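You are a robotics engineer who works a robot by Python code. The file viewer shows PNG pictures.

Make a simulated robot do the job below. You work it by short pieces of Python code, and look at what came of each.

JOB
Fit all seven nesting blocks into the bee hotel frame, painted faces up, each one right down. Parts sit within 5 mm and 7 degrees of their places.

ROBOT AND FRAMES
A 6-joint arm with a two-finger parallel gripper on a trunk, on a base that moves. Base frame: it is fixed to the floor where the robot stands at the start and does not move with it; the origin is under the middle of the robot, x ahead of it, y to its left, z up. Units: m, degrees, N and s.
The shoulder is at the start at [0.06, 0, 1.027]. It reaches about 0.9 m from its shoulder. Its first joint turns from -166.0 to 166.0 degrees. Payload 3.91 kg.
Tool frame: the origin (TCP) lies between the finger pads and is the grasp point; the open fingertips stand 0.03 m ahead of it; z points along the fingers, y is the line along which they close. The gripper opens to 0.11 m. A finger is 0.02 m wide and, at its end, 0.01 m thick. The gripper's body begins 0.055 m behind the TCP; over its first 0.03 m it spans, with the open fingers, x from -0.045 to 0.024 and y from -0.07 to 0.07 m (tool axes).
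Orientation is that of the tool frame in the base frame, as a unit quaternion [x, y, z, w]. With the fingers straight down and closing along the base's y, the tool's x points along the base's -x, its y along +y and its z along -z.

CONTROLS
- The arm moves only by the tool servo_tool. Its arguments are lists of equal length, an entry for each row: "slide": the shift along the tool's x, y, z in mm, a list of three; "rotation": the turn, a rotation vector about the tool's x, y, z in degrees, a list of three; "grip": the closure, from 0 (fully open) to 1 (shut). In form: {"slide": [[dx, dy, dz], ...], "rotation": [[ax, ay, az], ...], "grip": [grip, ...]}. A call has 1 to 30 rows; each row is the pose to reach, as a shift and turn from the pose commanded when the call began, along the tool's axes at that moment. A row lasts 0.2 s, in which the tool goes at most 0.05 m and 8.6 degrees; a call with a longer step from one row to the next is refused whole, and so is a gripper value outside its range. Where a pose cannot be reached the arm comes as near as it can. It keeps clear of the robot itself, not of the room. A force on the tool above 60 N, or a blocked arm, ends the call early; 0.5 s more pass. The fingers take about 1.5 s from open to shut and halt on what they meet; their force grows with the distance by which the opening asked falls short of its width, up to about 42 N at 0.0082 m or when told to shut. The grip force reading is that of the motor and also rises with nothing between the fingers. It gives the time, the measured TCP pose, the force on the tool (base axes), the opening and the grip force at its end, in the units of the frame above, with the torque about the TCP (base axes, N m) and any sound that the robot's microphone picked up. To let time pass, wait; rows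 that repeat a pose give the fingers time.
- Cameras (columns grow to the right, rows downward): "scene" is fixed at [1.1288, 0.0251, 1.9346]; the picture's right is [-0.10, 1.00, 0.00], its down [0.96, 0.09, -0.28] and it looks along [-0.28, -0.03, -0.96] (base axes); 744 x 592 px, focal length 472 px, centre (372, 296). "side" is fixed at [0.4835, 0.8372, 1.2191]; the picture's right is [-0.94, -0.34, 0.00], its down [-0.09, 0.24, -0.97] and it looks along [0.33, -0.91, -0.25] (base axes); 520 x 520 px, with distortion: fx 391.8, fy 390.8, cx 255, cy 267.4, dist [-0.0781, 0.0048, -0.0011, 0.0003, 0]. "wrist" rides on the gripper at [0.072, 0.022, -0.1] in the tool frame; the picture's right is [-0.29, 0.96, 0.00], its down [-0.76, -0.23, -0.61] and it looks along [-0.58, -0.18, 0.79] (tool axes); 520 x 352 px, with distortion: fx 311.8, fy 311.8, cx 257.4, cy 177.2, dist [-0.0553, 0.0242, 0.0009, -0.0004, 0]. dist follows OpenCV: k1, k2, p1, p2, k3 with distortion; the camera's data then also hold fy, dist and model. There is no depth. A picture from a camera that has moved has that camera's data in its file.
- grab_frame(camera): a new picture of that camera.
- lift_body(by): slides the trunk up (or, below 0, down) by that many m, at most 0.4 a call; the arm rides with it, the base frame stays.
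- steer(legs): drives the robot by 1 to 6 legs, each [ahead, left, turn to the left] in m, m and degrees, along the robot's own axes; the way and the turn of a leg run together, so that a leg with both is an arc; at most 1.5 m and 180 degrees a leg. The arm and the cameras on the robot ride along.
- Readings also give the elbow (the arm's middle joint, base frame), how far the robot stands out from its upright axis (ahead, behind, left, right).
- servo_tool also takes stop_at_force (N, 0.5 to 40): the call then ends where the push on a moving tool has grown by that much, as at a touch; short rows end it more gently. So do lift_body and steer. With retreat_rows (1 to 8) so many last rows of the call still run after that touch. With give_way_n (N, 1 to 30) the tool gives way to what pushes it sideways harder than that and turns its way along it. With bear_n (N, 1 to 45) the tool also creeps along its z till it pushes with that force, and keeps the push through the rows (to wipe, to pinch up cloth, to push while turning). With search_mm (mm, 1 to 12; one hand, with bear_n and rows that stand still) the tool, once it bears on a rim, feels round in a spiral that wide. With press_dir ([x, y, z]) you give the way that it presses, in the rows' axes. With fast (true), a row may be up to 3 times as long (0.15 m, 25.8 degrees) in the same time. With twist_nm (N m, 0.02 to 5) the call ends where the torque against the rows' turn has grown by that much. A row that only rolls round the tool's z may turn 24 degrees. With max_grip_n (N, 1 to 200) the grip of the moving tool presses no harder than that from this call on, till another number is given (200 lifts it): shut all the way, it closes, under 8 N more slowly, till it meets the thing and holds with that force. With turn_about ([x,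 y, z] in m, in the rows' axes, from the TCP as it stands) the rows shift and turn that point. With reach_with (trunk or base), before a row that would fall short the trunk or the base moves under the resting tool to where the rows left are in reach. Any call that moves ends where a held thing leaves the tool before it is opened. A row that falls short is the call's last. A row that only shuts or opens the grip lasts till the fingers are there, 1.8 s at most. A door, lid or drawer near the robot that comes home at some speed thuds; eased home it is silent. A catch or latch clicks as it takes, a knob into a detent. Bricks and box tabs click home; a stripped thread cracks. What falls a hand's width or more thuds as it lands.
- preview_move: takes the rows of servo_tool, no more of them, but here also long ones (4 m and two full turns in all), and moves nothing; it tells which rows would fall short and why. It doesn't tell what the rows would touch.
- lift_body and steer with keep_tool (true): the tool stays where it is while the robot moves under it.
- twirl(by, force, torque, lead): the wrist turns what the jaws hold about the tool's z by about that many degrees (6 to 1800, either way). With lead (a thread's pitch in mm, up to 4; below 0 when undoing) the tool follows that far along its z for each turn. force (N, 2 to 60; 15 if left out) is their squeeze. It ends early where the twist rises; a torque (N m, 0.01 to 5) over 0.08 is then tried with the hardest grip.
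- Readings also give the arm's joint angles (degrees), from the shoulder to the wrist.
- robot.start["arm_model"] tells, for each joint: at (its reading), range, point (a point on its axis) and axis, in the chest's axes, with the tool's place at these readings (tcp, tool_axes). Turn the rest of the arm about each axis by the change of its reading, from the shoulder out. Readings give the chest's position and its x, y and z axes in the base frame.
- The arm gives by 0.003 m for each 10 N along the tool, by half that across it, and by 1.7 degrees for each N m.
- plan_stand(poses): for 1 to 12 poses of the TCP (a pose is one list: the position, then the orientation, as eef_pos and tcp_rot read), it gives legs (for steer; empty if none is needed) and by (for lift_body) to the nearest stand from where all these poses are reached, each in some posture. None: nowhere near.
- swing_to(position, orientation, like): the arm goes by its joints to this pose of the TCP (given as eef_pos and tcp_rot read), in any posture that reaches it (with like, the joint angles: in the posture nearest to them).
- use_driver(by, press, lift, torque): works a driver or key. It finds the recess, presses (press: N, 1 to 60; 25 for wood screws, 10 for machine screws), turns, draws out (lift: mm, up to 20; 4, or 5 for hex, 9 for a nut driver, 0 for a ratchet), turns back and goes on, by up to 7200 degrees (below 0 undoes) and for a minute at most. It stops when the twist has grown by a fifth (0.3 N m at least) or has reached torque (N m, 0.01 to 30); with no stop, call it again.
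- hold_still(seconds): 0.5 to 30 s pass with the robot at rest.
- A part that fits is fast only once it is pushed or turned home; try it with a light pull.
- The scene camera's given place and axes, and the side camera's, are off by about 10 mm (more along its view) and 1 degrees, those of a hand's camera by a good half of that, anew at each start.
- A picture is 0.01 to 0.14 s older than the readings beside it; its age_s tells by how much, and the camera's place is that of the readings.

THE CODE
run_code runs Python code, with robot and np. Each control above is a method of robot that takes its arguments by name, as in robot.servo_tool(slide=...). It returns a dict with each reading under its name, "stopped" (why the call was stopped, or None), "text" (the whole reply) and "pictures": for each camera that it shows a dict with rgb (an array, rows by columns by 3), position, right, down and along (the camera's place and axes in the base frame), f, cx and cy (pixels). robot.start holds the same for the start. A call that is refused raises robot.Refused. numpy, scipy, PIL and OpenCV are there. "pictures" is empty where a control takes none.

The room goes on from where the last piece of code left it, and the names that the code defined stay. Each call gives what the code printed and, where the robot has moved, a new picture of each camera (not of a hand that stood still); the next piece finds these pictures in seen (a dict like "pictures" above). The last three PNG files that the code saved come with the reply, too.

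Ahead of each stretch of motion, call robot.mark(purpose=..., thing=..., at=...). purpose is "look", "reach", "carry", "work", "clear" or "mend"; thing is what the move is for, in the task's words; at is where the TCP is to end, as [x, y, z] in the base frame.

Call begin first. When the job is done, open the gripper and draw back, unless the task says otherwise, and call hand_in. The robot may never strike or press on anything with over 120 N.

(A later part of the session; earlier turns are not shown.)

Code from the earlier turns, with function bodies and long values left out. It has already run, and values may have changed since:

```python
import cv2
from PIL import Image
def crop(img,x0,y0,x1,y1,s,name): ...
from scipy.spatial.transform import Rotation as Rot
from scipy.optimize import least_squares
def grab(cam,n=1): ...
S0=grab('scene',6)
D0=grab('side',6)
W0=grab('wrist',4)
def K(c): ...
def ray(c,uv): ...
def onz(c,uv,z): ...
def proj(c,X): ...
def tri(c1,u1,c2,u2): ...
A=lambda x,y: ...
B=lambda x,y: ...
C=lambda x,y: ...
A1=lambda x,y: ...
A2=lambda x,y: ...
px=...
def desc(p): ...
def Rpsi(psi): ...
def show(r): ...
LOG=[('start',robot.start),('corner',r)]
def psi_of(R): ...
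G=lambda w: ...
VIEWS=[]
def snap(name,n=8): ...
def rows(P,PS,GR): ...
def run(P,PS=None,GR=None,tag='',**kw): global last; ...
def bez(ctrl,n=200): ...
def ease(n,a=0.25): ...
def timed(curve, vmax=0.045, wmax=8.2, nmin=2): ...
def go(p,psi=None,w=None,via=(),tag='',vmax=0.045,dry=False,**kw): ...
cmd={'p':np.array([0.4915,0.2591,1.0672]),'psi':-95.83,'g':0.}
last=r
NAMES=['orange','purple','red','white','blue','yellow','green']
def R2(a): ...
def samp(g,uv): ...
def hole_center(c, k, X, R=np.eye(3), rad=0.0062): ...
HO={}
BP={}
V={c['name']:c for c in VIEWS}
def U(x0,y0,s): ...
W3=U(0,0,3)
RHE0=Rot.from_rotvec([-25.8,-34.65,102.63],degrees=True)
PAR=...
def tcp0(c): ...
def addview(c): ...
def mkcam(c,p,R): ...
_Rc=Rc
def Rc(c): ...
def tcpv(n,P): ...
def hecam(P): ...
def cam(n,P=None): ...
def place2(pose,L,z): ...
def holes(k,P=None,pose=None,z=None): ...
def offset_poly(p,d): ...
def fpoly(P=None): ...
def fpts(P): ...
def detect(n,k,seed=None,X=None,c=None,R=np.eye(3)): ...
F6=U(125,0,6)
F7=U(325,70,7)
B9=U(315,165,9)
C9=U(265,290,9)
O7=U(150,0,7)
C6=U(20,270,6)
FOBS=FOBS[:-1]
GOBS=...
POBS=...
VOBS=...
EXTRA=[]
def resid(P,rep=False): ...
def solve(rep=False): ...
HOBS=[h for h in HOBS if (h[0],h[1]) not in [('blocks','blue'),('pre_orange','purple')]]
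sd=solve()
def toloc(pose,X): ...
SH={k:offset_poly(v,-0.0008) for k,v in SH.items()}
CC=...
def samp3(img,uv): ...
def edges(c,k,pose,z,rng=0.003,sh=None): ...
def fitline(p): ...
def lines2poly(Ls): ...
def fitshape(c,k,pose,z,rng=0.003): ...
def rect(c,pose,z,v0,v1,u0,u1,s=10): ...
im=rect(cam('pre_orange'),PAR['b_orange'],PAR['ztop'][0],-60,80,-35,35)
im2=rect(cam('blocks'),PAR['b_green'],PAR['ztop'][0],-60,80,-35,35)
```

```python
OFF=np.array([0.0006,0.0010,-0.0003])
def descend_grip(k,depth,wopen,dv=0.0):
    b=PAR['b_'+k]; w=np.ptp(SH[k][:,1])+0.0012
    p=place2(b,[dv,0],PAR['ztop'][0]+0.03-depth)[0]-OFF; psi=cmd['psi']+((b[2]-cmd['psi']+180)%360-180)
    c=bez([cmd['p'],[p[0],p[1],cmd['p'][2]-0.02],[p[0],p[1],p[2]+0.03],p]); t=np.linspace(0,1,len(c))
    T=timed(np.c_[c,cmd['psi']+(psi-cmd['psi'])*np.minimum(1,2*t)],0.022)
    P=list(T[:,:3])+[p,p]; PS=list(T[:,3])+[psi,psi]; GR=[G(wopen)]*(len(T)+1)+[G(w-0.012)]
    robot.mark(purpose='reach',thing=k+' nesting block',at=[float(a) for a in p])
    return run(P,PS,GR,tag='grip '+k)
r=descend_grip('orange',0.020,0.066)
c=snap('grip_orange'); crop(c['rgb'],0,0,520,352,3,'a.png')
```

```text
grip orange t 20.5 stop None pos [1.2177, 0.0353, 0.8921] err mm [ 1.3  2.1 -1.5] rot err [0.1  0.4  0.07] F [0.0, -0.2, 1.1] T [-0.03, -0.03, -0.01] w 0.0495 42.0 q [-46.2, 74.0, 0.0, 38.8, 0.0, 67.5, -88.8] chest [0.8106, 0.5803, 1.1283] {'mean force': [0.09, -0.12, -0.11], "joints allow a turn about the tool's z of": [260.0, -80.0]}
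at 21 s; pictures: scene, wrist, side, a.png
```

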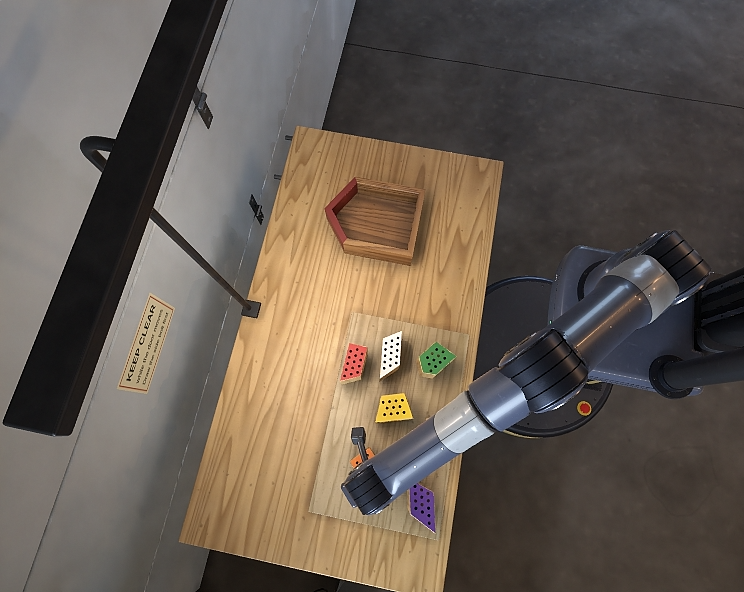

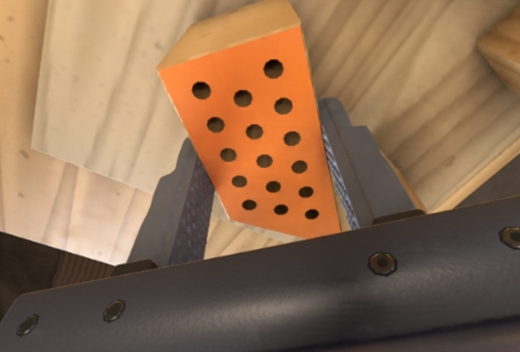

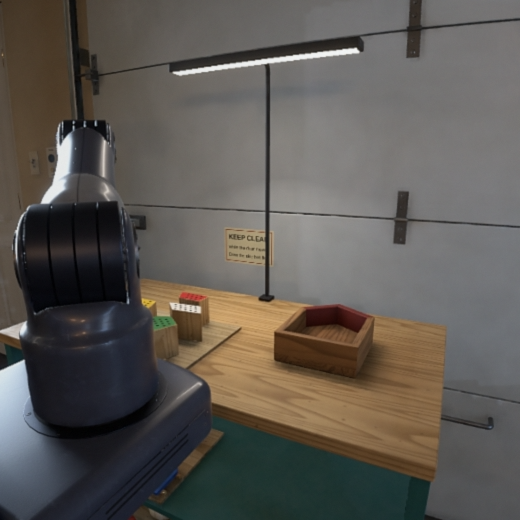

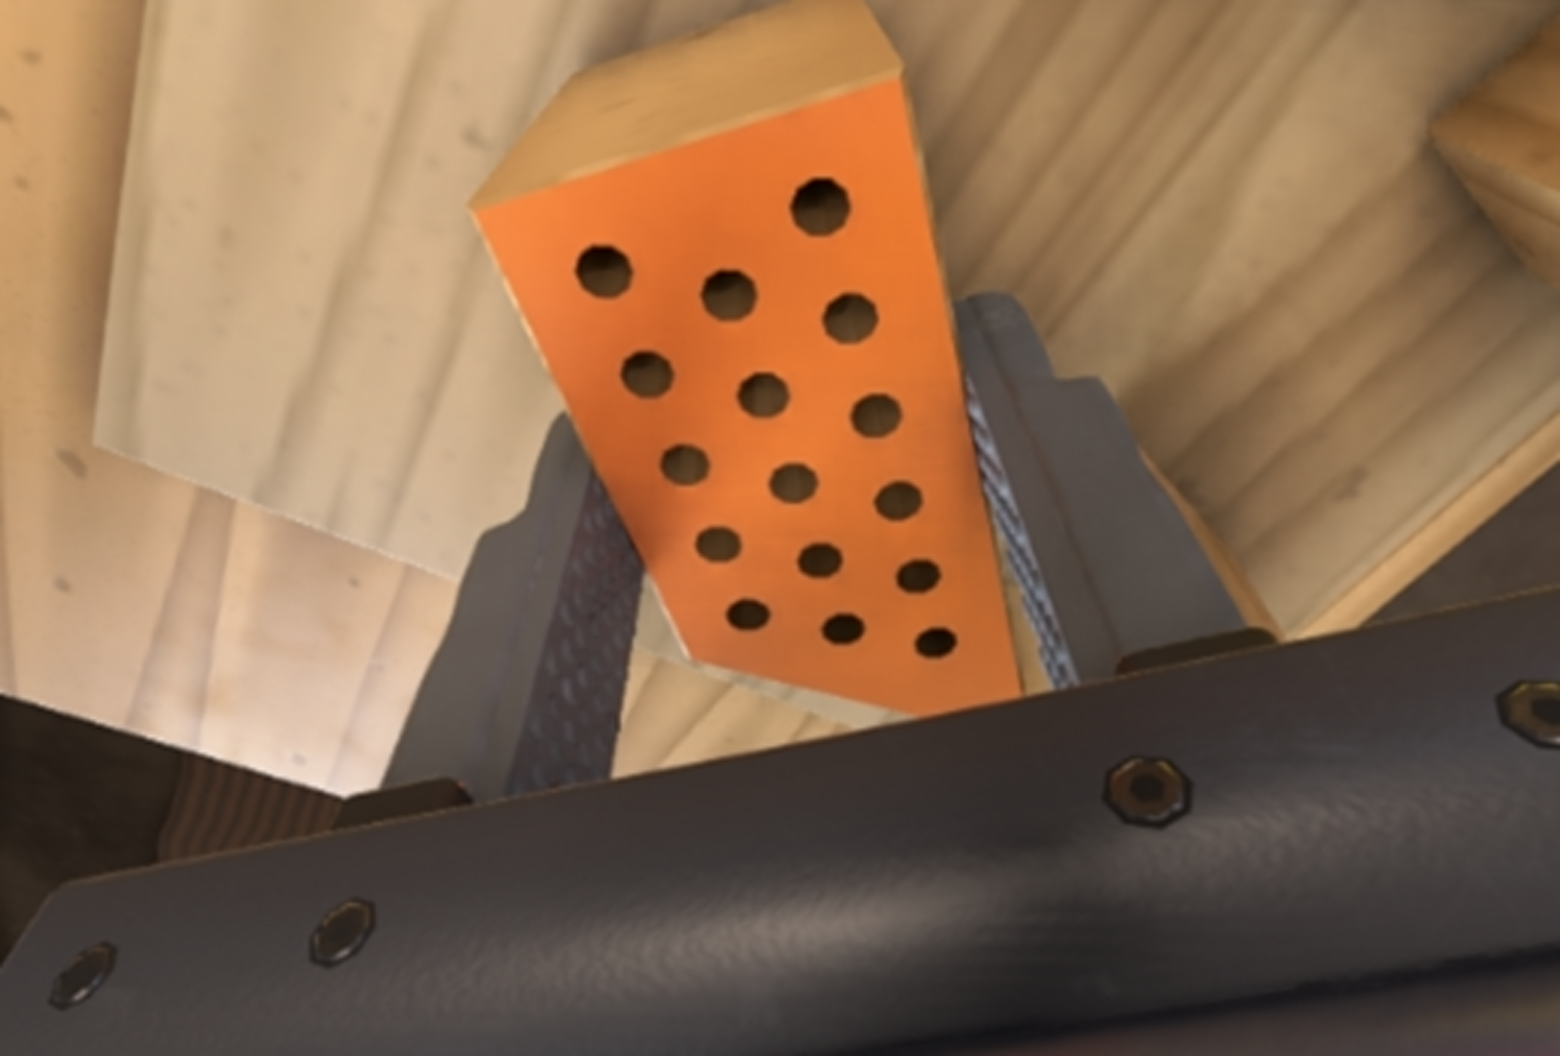

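```python
RT=np.diag([-1.,1,-1])  # block axes (v,u,up) in the tool frame
def inhand(c,k,z0=0.01,pr=True):
    h=hecam(PAR); h['avg']=c['avg']; h['rgb']=c['rgb']
    L=np.c_[HO[k]*PAR['lat'],np.zeros(len(HO[k]))]; x=np.array([0,0,z0,0,0,0.])
    f=lambda x:(Rot.from_rotvec(x[3:]).as_matrix()@RT)
    for it in range(2):
        I,uv=detect('w',k,X=L@f(x).T+x[:3],c=h,R=f(x))
        s=least_squares(lambda x:(proj(h,L[I]@f(x).T+x[:3])-uv).ravel(),x,x_scale='jac'); x=s.x
    if pr: print('in hand',k,len(I),'pos mm',np.round(x[:3]*1000,2),'rot',np.round(np.degrees(x[3:]),2),'rms',round(np.sqrt(np.mean(s.fun**2)),3))
    cb=mkcam(h,f(x).T@(h['position']-x[:3]),f(x).T@h['R'])  # camera in block frame
    return x[:3],f(x),cb
t,Rb,cb=inhand(c,'orange')
Rw=Rot.from_quat(c['rd']['tcp_rot']).as_matrix(); print('block up in world',np.degrees((Rw@Rb)[:2,2]), np.array(c['rd']['eef_pos'])+Rw@t)
print(np.degrees((tcp0(c)[1].as_matrix()@Rb)[:2,2]))
s,n=fitshape(cb,'orange',np.zeros(3),0,0.002); print(np.round(s*1000,2),n)
Image.fromarray(rect(cb,np.zeros(3),0,-65,35,-35,35,15)).save('a.png')
print(onz(cb,[W3(470,205),W3(904,68)],-0.0008)*1000)
SH['orange']=s
def gapsto(p,q):
    # separation between convex polygons (largest gap over the edge normals)
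    best=-1e9
    for a,b in((p,q),(q,p)):
        for i in range(len(a)):
            e=a[(i+1)%len(a)]-a[i]; nn=np.array([-e[1],e[0]])/np.linalg.norm(e)
            if nn@(a[i]-a.mean(0))<0: nn=-nn
            best=max(best,((b-a[i])@nn).min())
    return best
def wallgaps(p,q=None):
    q=fpoly() if q is None else q; o=[]
    for i in range(5):
        e=q[(i+1)%5]-q[i]; nn=np.array([-e[1],e[0]])/np.linalg.norm(e); o.append(((p-q[i])@nn).min())
    return np.array(o)  # left wall, left roof, right roof, right wall, base
WALL={'orange':[0,4],'purple':[0,1],'red':[3,4],'white':[2,3],'blue':[4],'yellow':[],'green':[1,2]}
ADJ=[('orange','purple'),('red','white'),('blue','yellow'),('yellow','green'),('orange','blue'),('orange','yellow'),('purple','green'),('red','blue'),('white','yellow'),('white','green')]
def lay(x):
    Pp={k:SH[k]+x[2*i:2*i+2] for i,k in enumerate(NAMES)}
    return np.array([wallgaps(Pp[k])[j]-x[14] for k in NAMES for j in WALL[k]]+[gapsto(Pp[a],Pp[b])-x[15] for a,b in ADJ])*1000
s=least_squares(lay,np.array([47,25,130,25,39,128,120,128,28,78,91,78,162,78,1.3,2.6])/1000,x_scale=.001)
print(np.round(s.x*1000,2),np.round(s.fun,2)); NOM={k:s.x[2*i:2*i+2] for i,k in enumerate(NAMES)}
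```

```text
in hand orange 15 pos mm [-0.05 -0.08  9.29] rot [ 0.25 -0.16 -0.03] rms 0.043
block up in world [ 0.114  -0.0085] [1.2177 0.0353 0.8828]
[ 0.059  -0.0061]
[[-45.77  24.56]
 [ 63.65  24.48]
 [ 27.39 -24.33]
 [-45.84 -24.43]] [93, 38, 64, 40]
[[-46.4028 -24.6299  -0.8   ]
 [-46.311   25.1112  -0.8   ]]
[ 49.09  27.63 130.17  27.84  41.27 126.45 120.14 126.18  29.99  79.6   88.97  79.06 159.73  78.82   3.36  -0.17] [-0.16 -0.11  0.15 -0.12 -0.08  0.09  0.12 -0.02  0.06  0.08 -0.01 -0.13  0.1   0.06  0.06 -0.05 -0.18  0.17 -0.03 -0.22  0.22]
at 21 s; pictures: a.png
```

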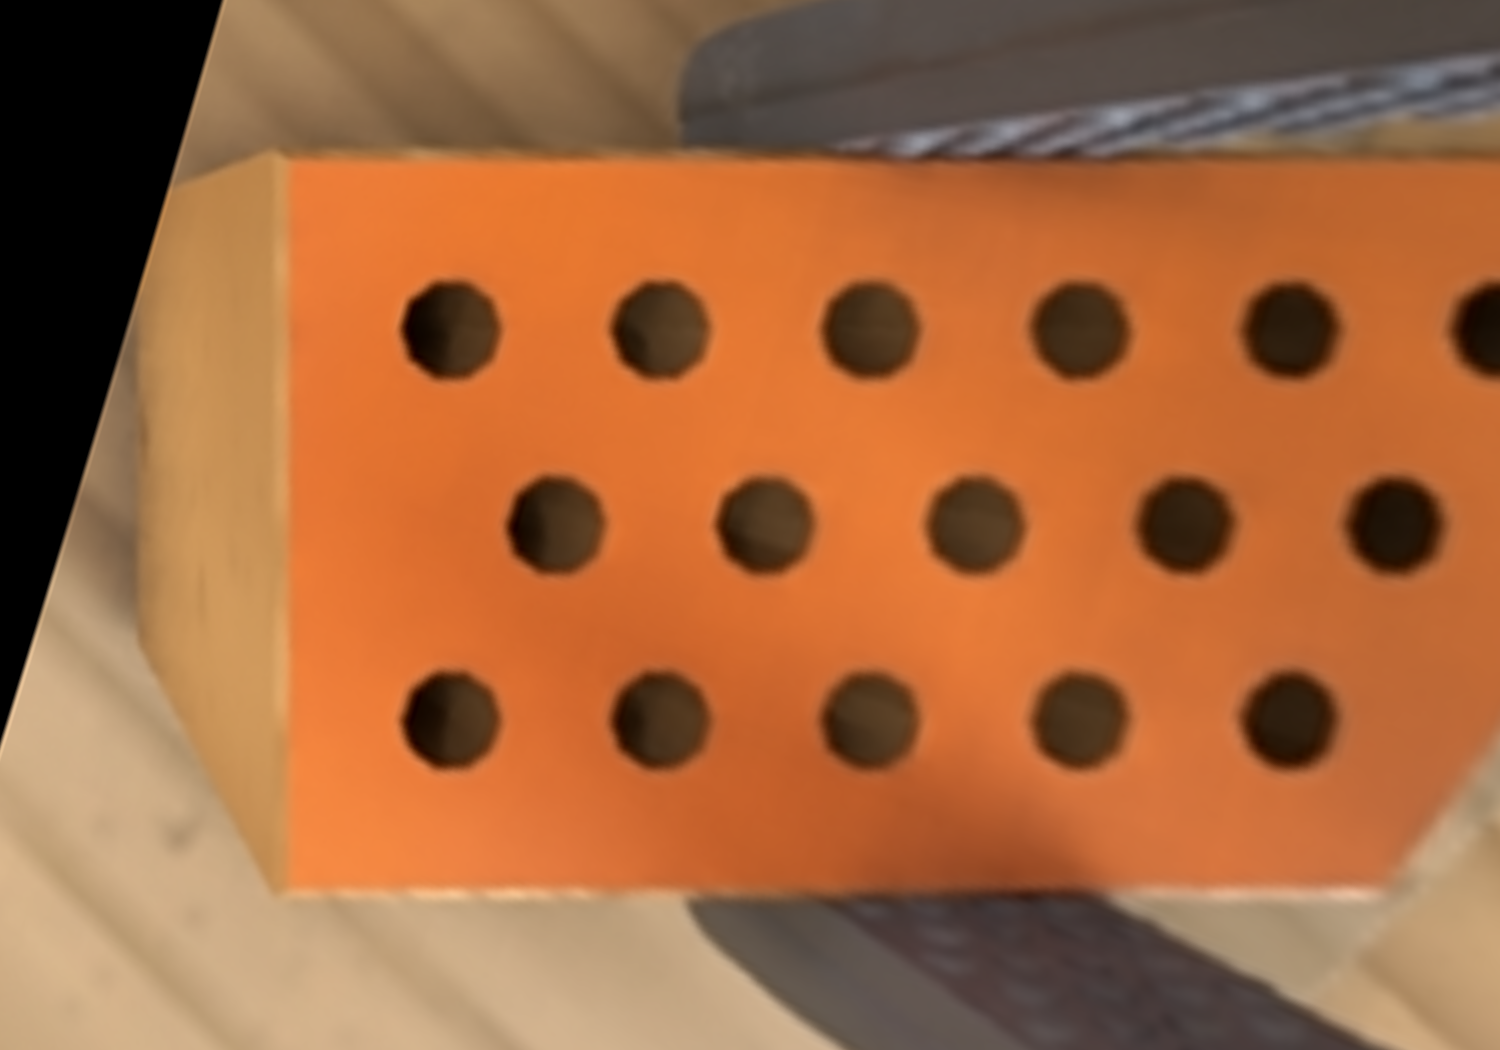

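```python
cmd['tl']=np.zeros(3)
def Rfull(psi,tl): return Rpsi(psi)*Rot.from_rotvec(tl,degrees=True)   # tl: small lean in tool axes
def rows(P,PS,GR,TL=None):
    R0=Rfull(cmd['psi'],cmd['tl']); TL=[cmd['tl']]*len(P) if TL is None else TL; rot=[]
    for s,tl in zip(PS,TL):
        v=(R0.inv()*Rfull(s,tl)).as_rotvec(degrees=True)
        if abs(v[2]+(s-cmd['psi']))>180: v=v-360*v/np.linalg.norm(v)
        rot.append([float(a) for a in v])
    return dict(slide=[[float(a) for a in R0.inv().apply(np.array(p)-cmd['p'])*1000] for p in P],rotation=rot,grip=[float(g) for g in GR])
def run(P,PS=None,GR=None,tag='',TL=None,**kw):
    global last
    P=[np.array(p,float) for p in P]
    if PS is None: PS=[cmd['psi']]*len(P)
    if GR is None: GR=[cmd['g']]*len(P)
    if TL is None: TL=[cmd['tl']]*len(P)
    r=robot.servo_tool(**rows(P,PS,GR,TL),**kw); last=r
    cmd['g']=GR[-1]; cmd['psi']=PS[-1]; cmd['tl']=np.array(TL[-1]); cmd['p']=P[-1].copy()
    if r['stopped']: cmd['p']=np.array(r['eef_pos'])-OFF; print('STOPPED',r['text'])
    LOG.append((tag,r,cmd['p'].copy(),cmd['psi'],cmd['tl'].copy()))
    std={'stopped','text','clock','eef_pos','tcp_rot','force','wrist_torque','width','grasp_force','joint angles','elbow','trunk travel left (down, up)','robot x, y, heading','stands out','chest position','chest axes','pictures',"joints allow a turn about the tool's z of"}
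    print(tag,'t',r['clock'],'stop',r['stopped'],'pos',r['eef_pos'],'err mm',np.round((np.array(r['eef_pos'])-P[-1])*1000,1),'rot err',np.round((Rot.from_quat(r['tcp_rot'])*Rfull(PS[-1],TL[-1]).inv()).as_rotvec(degrees=True),2),'F',r['force'],'T',r['wrist_torque'],'w',r['width'],r['grasp_force'],'q',r['joint angles'],'chest',r['chest position'],{k:v for k,v in r.items() if k not in std})
    return r
def snap(name,n=8):
    c=grab('wrist',n); c['name']=name; c['rd']=last; c['cmd']=(cmd['p'].copy(),cmd['psi']); c['tl']=cmd['tl'].copy(); c['off']=OFF.copy(); VIEWS.append(c); return c
def tcp0(c):
    rd=c['rd']; p=0.7*np.array(rd['eef_pos'])+0.3*(c['cmd'][0]+c.get('off',OFF))
    Rn=Rpsi(c['cmd'][1]); d1=(Rot.from_quat(rd['tcp_rot'])*Rn.inv()).as_rotvec(); d2=(Rot.from_matrix(Rc(c))*RHE0.inv()*Rn.inv()).as_rotvec()
    return p,Rot.from_rotvec(0.7*d1+0.3*d2)*Rn
def arc(p1,psi1,zup,ztr,tag,w=None,dry=False,tl=None,vmax=0.047):
    p0=cmd['p']; p1=np.array(p1,float); a=np.r_[p0[:2],zup]
    d=np.r_[(p1-p0)[:2],0]; L=np.linalg.norm(d); d/=L; m=min(0.07,L/2)
    up=np.linspace(p0,a,40); t0=np.r_[p0[:2],ztr]; t1=np.r_[p1[:2],ztr]
    mid=np.vstack([bez([a,t0,t0+m*d],50),np.linspace(t0+m*d,t1-m*d,100),bez([t1-m*d,t1,p1],50)])
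    s=np.r_[0,np.cumsum(np.linalg.norm(np.diff(mid,axis=0),axis=1))]
    c=np.vstack([np.c_[up,np.full(40,cmd['psi'])],np.c_[mid,cmd['psi']+(psi1-cmd['psi'])*s/s[-1]]])
    T=timed(c,vmax,8.45); n=len(T)
    GR=[cmd['g'] if (w is None or t[2]<zup-1e-4 and i<n/2) else G(w) for i,t in enumerate(T)]
    tl=np.zeros(3) if tl is None else np.array(tl); TL=[cmd['tl']+(tl-cmd['tl'])*(i+1)/n for i in range(n)]
    if dry: print(n,robot.preview_move(**rows(T[:,:3],T[:,3],GR,TL))['text']); return
    return run(T[:,:3],list(T[:,3]),GR,tag=tag,TL=TL)
CHAM=0.0005
def outline(k): return offset_poly(SH[k],CHAM)
def corner_target(k,g):
    s=least_squares(lambda x:(wallgaps(outline(k)+x)[WALL[k]]-g)*1000,NOM[k],x_scale=.001); return s.x
HB=0.0745
tg=corner_target('orange',0.002); p=place2(PAR['fr'],tg,PAR['fz'][0]+0.012+HB+t[2])[0]; print(tg,p)
arc(p-OFF,PAR['fr'][2],0.975,1.005,'carry orange',dry=True)
robot.mark(purpose='carry',thing='orange nesting block',at=[float(p[0]),float(p[1]),0.904])
r=arc(p-OFF,PAR['fr'][2],0.975,1.005,'carry orange')
c=snap('hov_orange'); crop(c['rgb'],0,0,520,352,3,'a.png'); t,Rb,cb=inhand(c,'orange')
```

```text
[0.0483 0.0269] [0.5781 0.0359 0.9658]
20 every row is in reach
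carry orange t 25.0 stop None pos [0.5773, 0.0349, 0.9662] err mm [-0.2  0.   0.1] rot err [-0.01 -0.16  0.09] F [0.7, 0.0, -2.7] T [-0.01, 0.0, 0.01] w 0.0495 41.9 q [19.0, 51.8, 0.0, 70.4, 0.2, 57.8, -19.0] chest [0.8078, 0.5803, 1.1272] {}
in hand orange 9 pos mm [-0.11 -0.08  9.44] rot [ 0.07 -0.12 -0.02] rms 0.065
at 25 s; pictures: scene, wrist, side, a.png
```

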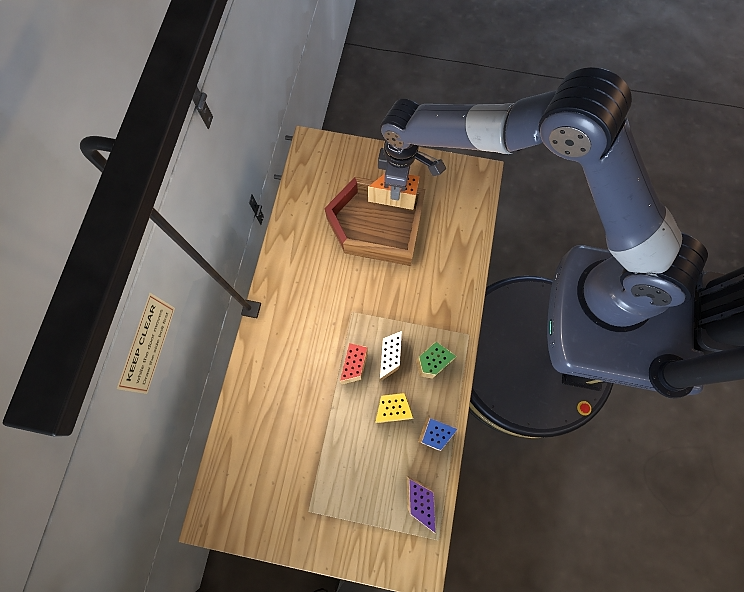

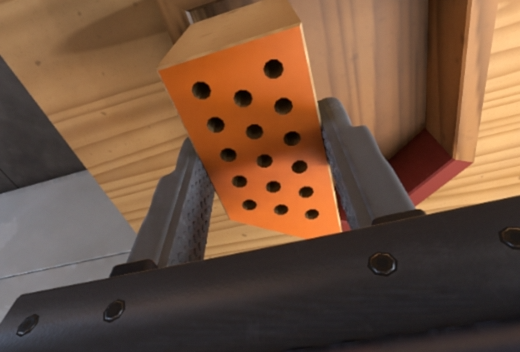

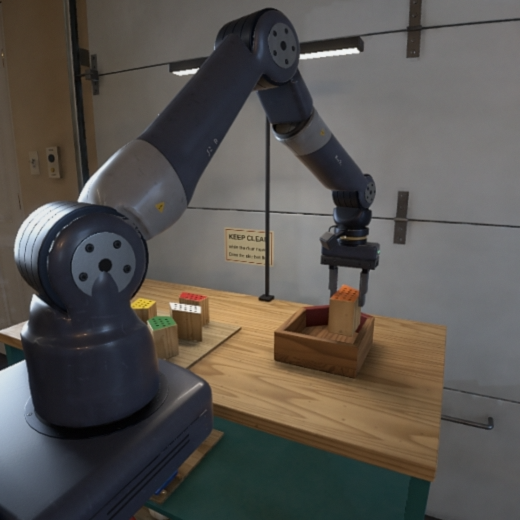

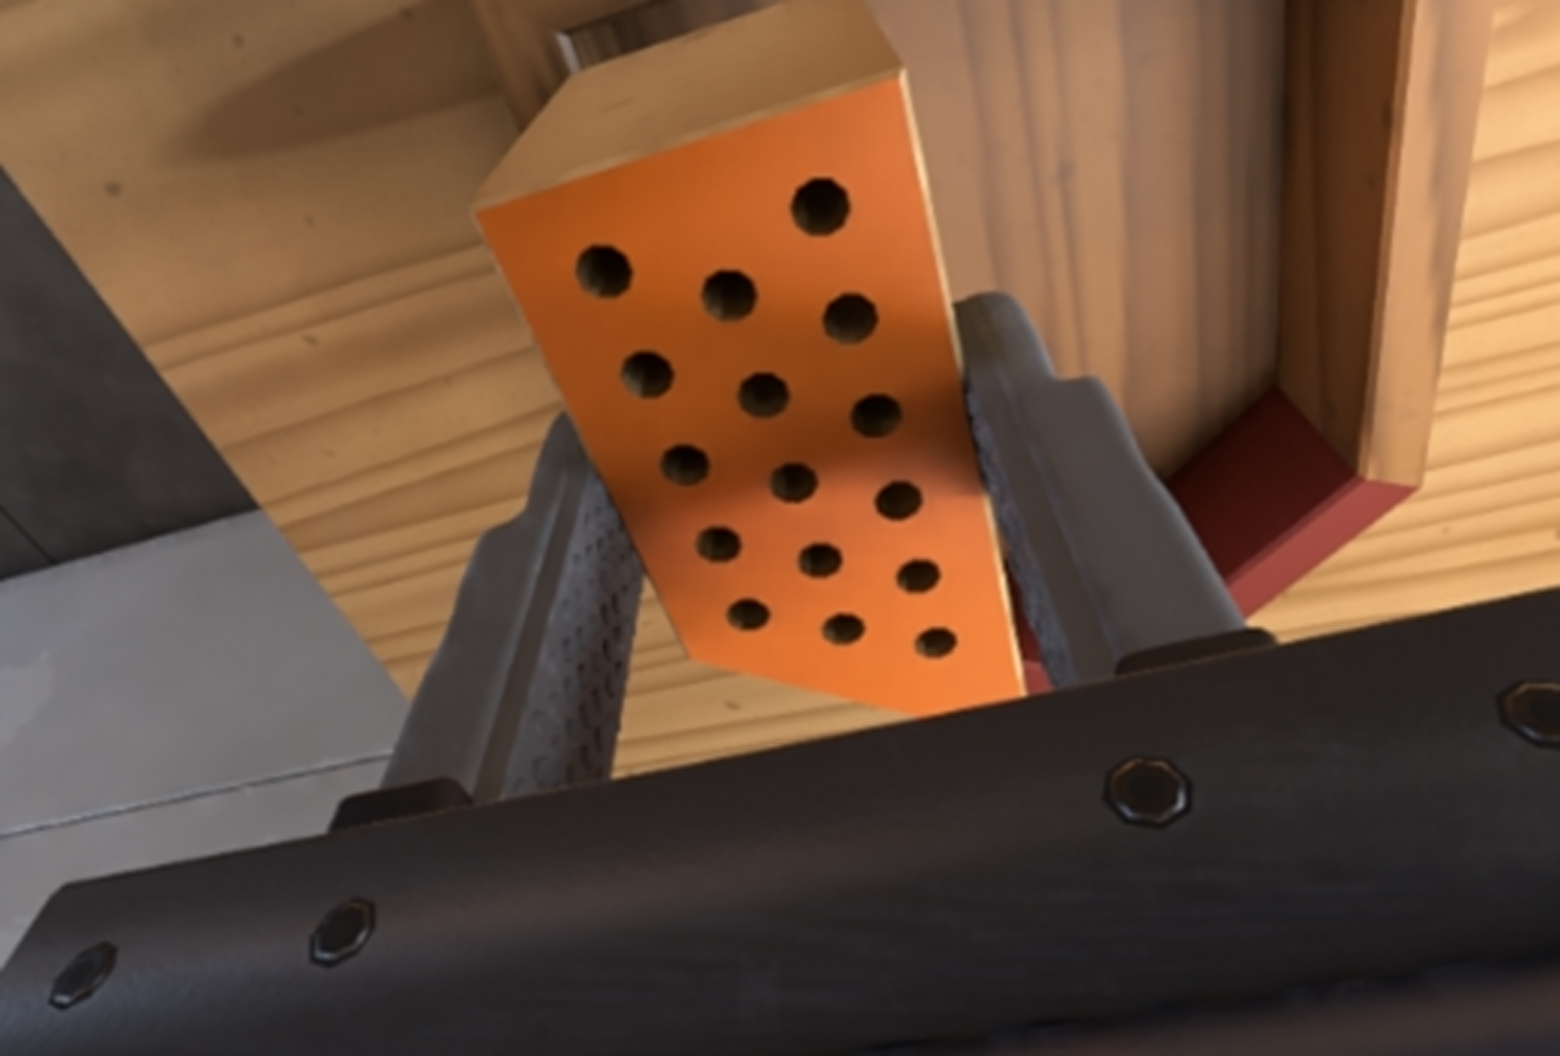

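```python
addview(c)
FOBS+=[('hov_orange','ib',3,W3(1277,386)),('hov_orange','it',3,W3(1358,475)),('hov_orange','ct',3,W3(1368,480)),('hov_orange','ot',3,W3(1420,487)),('hov_orange','it',0,W3(568,34))]
fp=fpts(PAR)
for o in FOBS[-5:]: print(o[:3],proj(cam(o[0]),fp[o[1]][o[2]])[0]-o[3])
sd=solve()
for k in ['he','fr','fs','fz','fw','v_hov_orange']: print(k,PAR[k])
def overlay(cm,polys,name,box=(0,0,520,260),s=3):
    x0,y0,x1,y1=box; im=cv2.resize(cm['rgb'][y0:y1,x0:x1],None,fx=s,fy=s,interpolation=cv2.INTER_CUBIC)
    for X,col in polys:
        for i in range(len(X)):
            L=np.linalg.norm(X[i]-X[(i+1)%len(X)])
            uv=(proj(cm,np.linspace(X[i],X[(i+1)%len(X)],max(2,int(L/0.003))))-[x0,y0]+.5)*s-.5
            for u in uv:
                if abs(u).max()<5000: cv2.circle(im,(int(round(u[0]*16)),int(round(u[1]*16))),18,col,-1,cv2.LINE_AA,4)
    Image.fromarray(im).save(name)
def held_report(n,k,t,Rb):
    p,R=tcpv(n,PAR); o=outline(k); top=(np.c_[o,np.zeros(len(o))]@Rb.T+t)@R.T+p; bot=(np.c_[o,np.full(len(o),-HB)]@Rb.T+t)@R.T+p
    Rw=R@Rb; print('tcp',p,'-cmd',(p-V[n]['cmd'][0])*1000,'yaw rel',np.degrees(np.arctan2(Rw[1,0],Rw[0,0]))-PAR['fr'][2],'lean(v,u)',np.degrees(Rw[:2,2]@R2(PAR['fr'][2])))
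    print('origin top',toloc(PAR['fr'],[R@t+p])*1000,'bot z',bot[:,2].mean(),'wall gaps bottom',np.round(wallgaps(toloc(PAR['fr'],bot))*1000,1))
    return top,bot
top,bot=held_report('hov_orange','orange',t,Rb)
fp=fpts(PAR); FP=lambda:[(fpts(PAR)['ot'],(0,255,0)),(fpts(PAR)['it'],(0,255,255)),(fpts(PAR)['ib'],(255,255,0))]
overlay(cam('hov_orange'),FP()+[(bot,(255,0,255))],'a.png')
overlay(cam('frame'),FP(),'b.png',(125,0,375,230),6)
```

```text
('hov_orange', 'ib', 3) [-0.4215  1.2087]
('hov_orange', 'it', 3) [-0.3618  1.7651]
('hov_orange', 'ct', 3) [-0.8033  1.4822]
('hov_orange', 'ot', 3) [-0.0144  1.9211]
('hov_orange', 'it', 0) [2.1488 3.2114]
cost 47.2484698979782 539
he [-0.0027 -0.005   0.0049 -0.004   0.0003 -0.0071]
fr [  0.5562   0.0875 -95.9522]
fs [0.1504 0.1549 0.1478 0.0831 0.2006]
fz [0.8703 0.8213]
fw [0.0153 0.0017]
v_hov_orange [-0.     -0.0009 -0.     -0.0004  0.     -0.0002]
tcp [0.5775 0.0343 0.9661] -cmd [-0.026  -0.6355 -0.0164] yaw rel 0.09581158271554102 lean(v,u) [-0.1434 -0.0832]
origin top [[50.8966 26.6609]] bot z 0.8821344626722701 wall gaps bottom [ 1.8 59.3 86.1 98.6  4.8]
at 25 s; pictures: a.png, b.png
```

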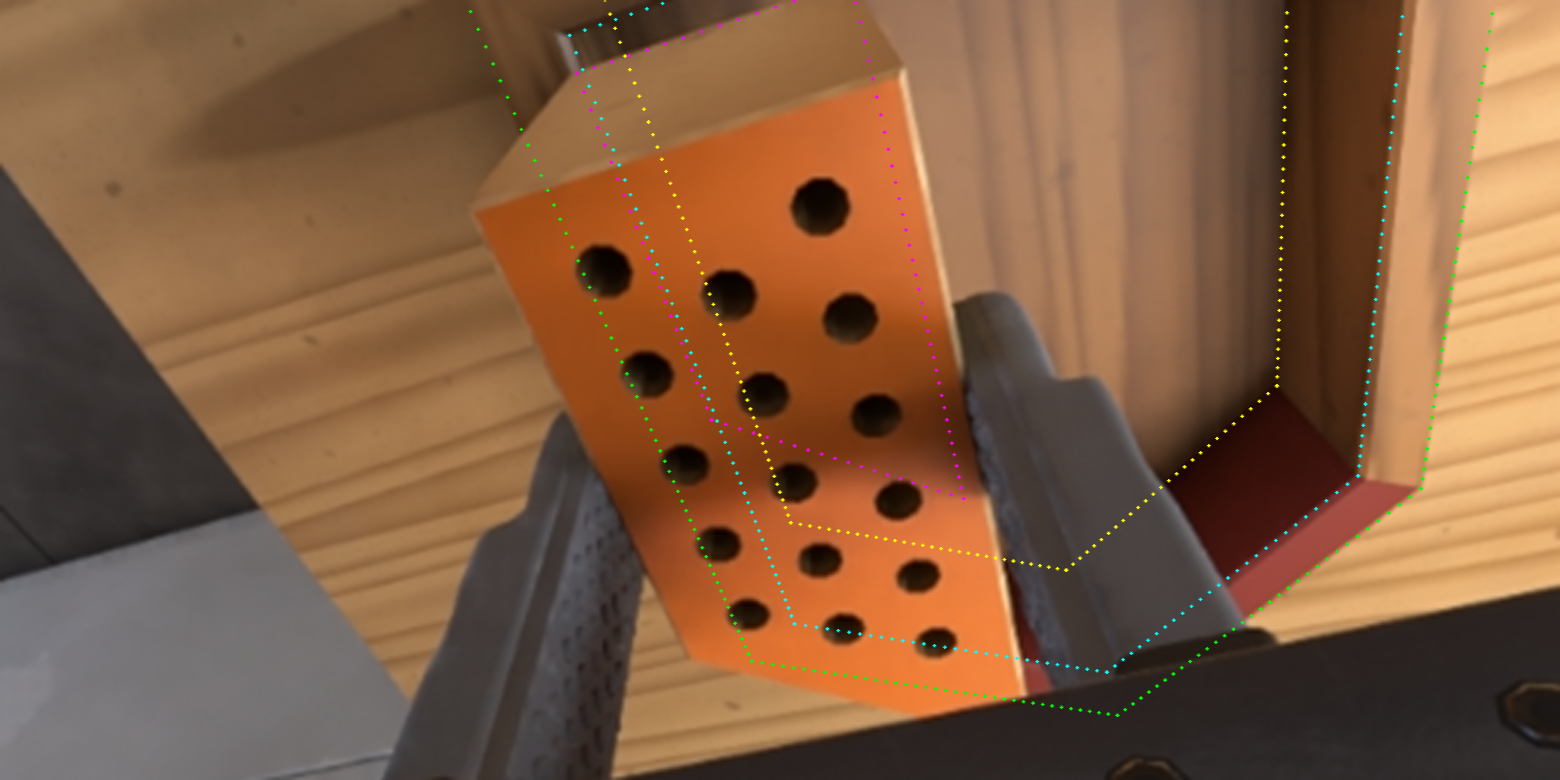

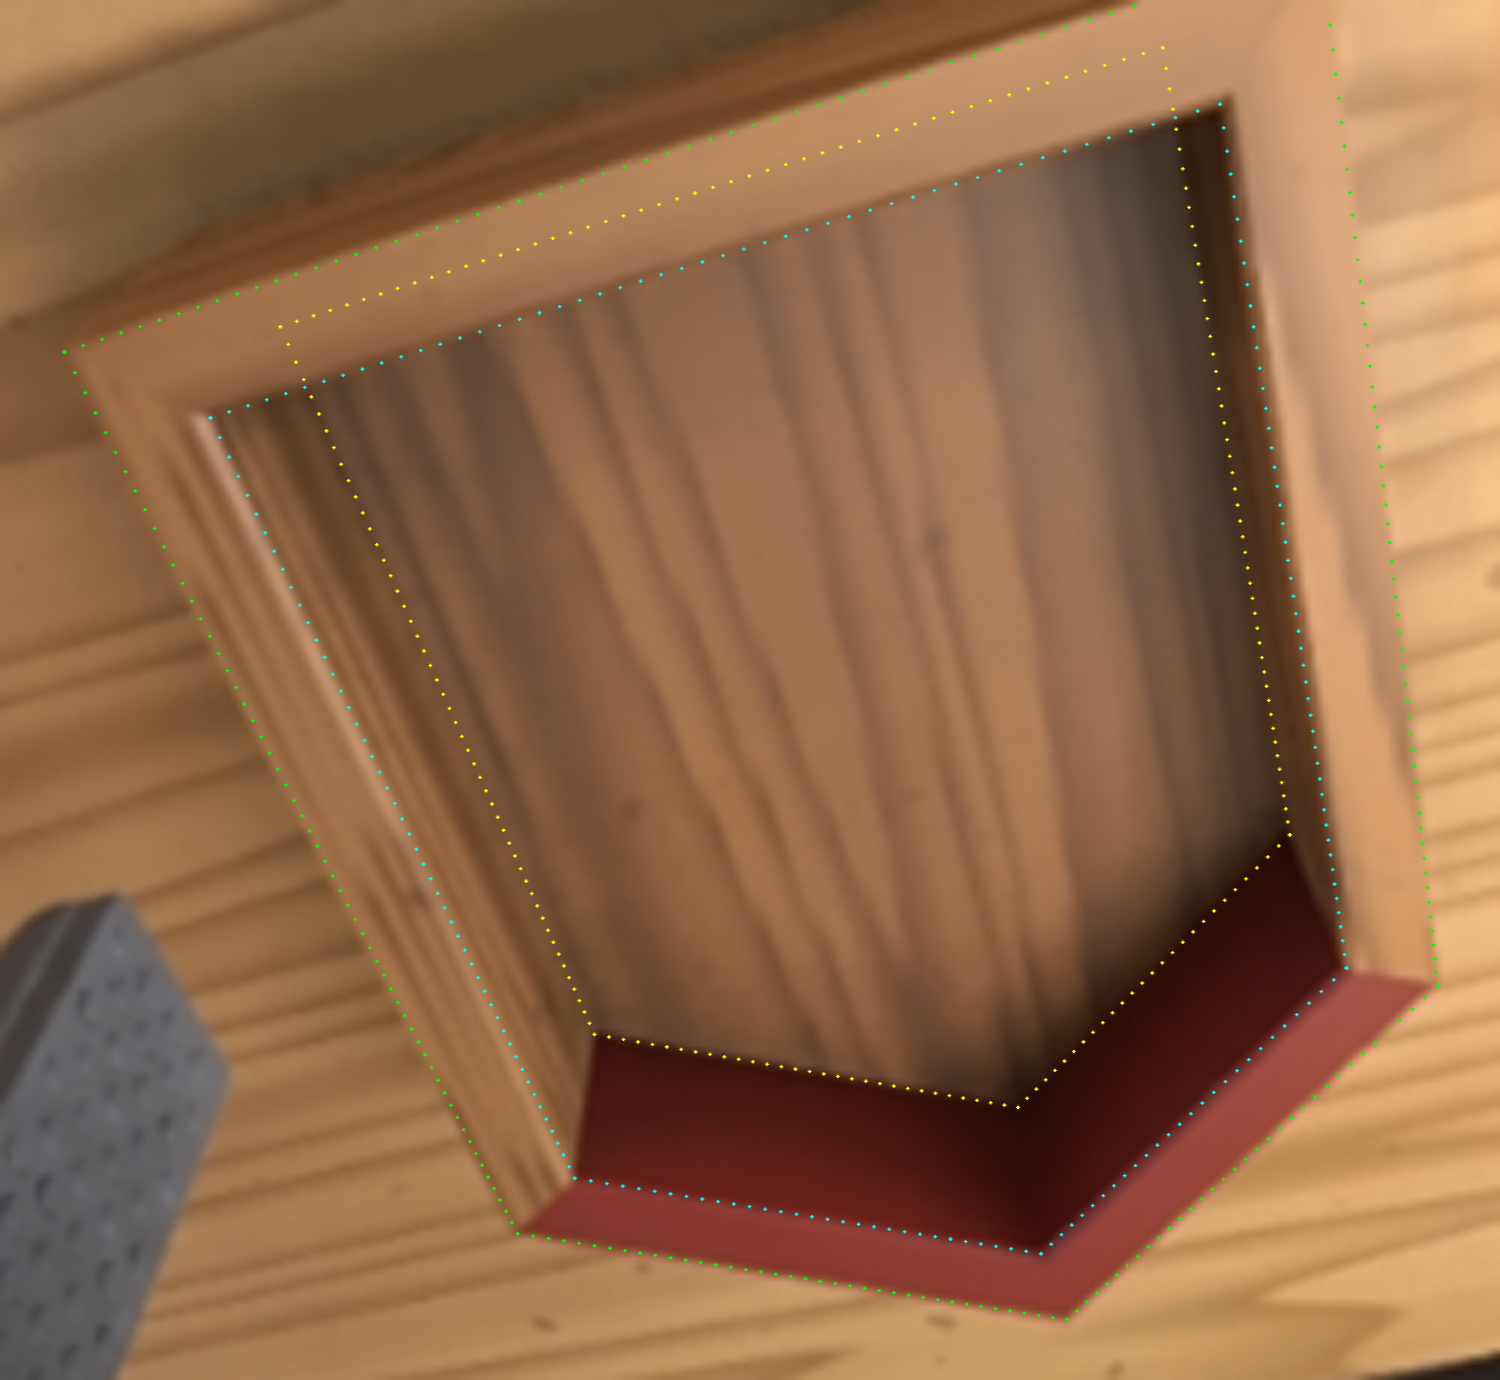

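```python
def fv(dv,du,dz=0): return np.r_[R2(PAR['fr'][2])@np.array([dv,du]),dz]/1000
def lower(way,tag,dpsi=0,tl=None,f=8,hold=2):
    # way: list of (dv,du,dz) in mm from the present command
    p0=cmd['p'].copy(); P=[]; prev=np.zeros(3)
    for w in way:
        w=np.array(w,float); n=max(1,int(np.ceil(np.linalg.norm(w-prev)/5.0)))
        P+=[p0+fv(*(prev+(w-prev)*(i+1)/n)) for i in range(n)]; prev=w
    P+=[P[-1]]*hold
    return run(P,[cmd['psi']+dpsi]*len(P),tag=tag,TL=None if tl is None else [np.array(tl,float)]*len(P),stop_at_force=f)
r=lower([(-2.8,0,-10),(-4.2,-1.2,-50),(-4.2,-1.2,-60.5)],'lower orange')
c=snap('down_orange'); addview(c); t,Rb,cb=inhand(c,'orange')
top,bot=held_report('down_orange','orange',t,Rb)
overlay(cam('down_orange'),FP(),'a.png')
```

```text
lower orange t 28.5 stop None pos [0.5776, 0.0391, 0.9054] err mm [ 0.8 -0.1 -0.2] rot err [-0.25 -0.07 -0.07] F [-0.5, -4.0, 0.4] T [-0.09, -0.03, -0.09] w 0.0495 42.2 q [19.3, 57.4, 0.0, 72.0, 0.3, 50.4, -19.4] chest [0.8078, 0.58, 1.1272] {'mean force': [-0.91, -4.14, -0.16]}
in hand orange 10 pos mm [-0.1  -0.06  9.41] rot [ 0.08 -0.06  0.04] rms 0.069
tcp [0.5775 0.0394 0.9054] -cmd [ 0.7515  0.23   -0.2241] yaw rel -0.0719524283617119 lean(v,u) [-0.2937 -0.0222]
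origin top [[45.7794 26.1492]] bot z 0.8214591839999681 wall gaps bottom [ 1.3 63.2 90.4 99.1 -0.2]
at 29 s; pictures: scene, wrist, side, a.png
```

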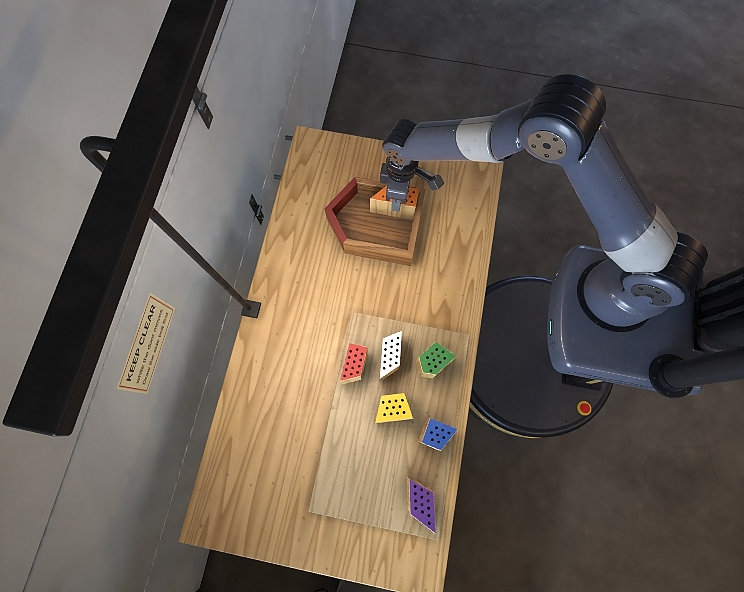

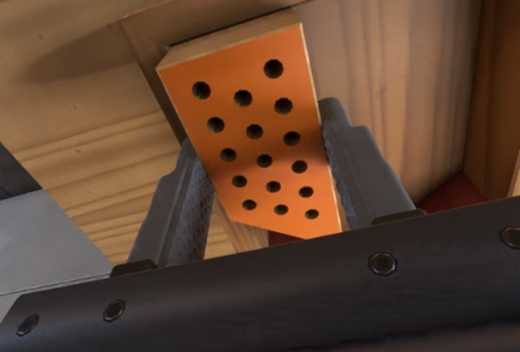

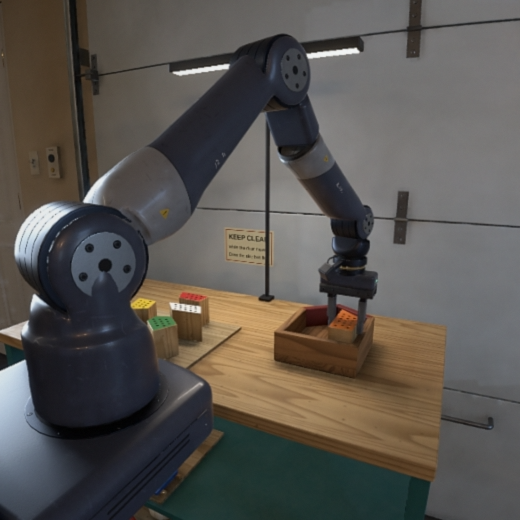

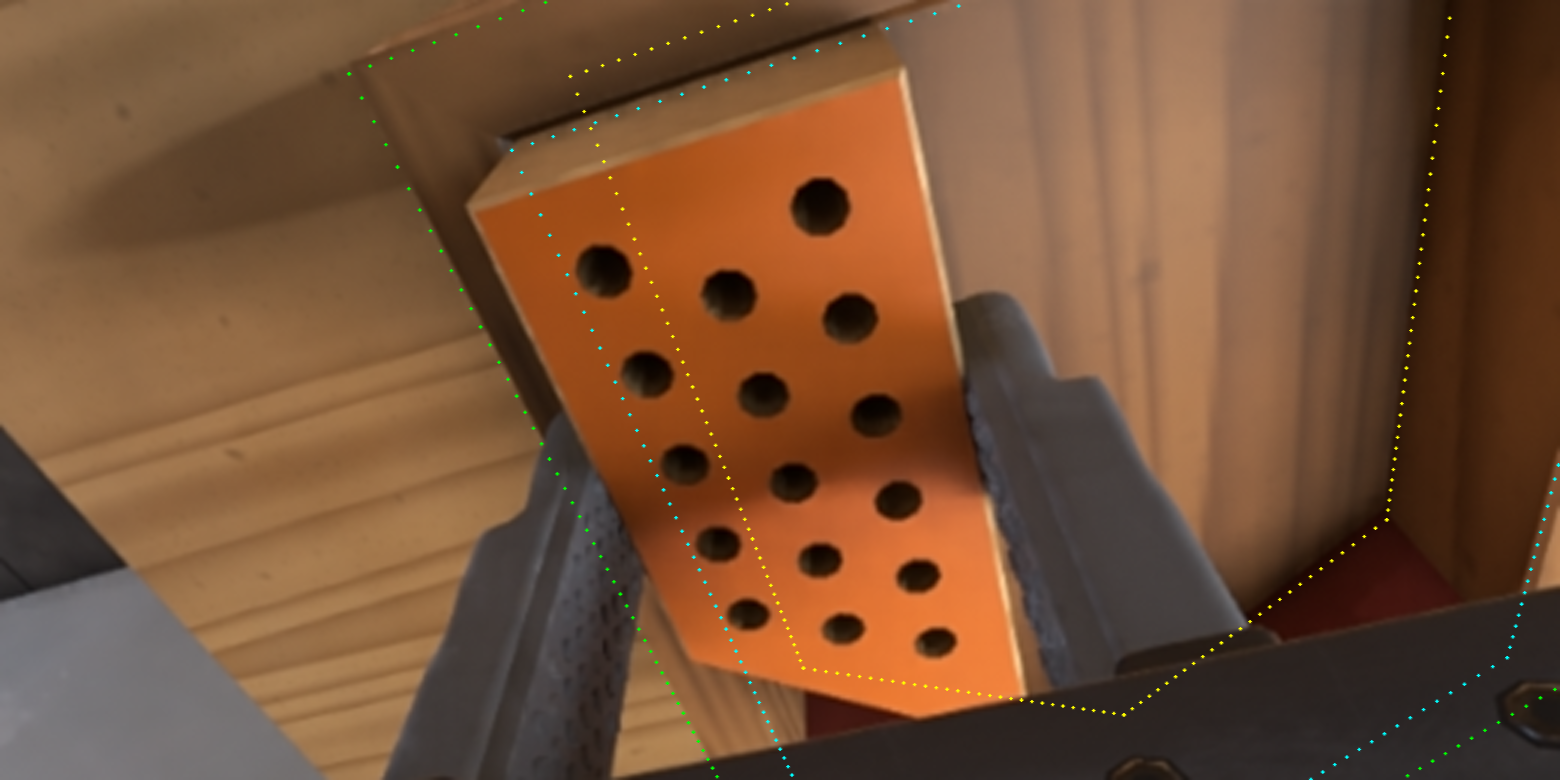

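```python
g=np.clip((c['avg']/255)**0.6*255,0,255).astype(np.uint8)
crop(g,100,0,260,150,8,'a.png'); crop(g,380,120,520,230,8,'b.png')
S=grab('scene',3); d=np.abs(S['avg']-S0['avg']).max(2); crop(np.clip(d*5,0,255).astype(np.uint8),315,165,435,275,6,'c.png')
```

```text
at 29 s; pictures: a.png, b.png, c.png
```

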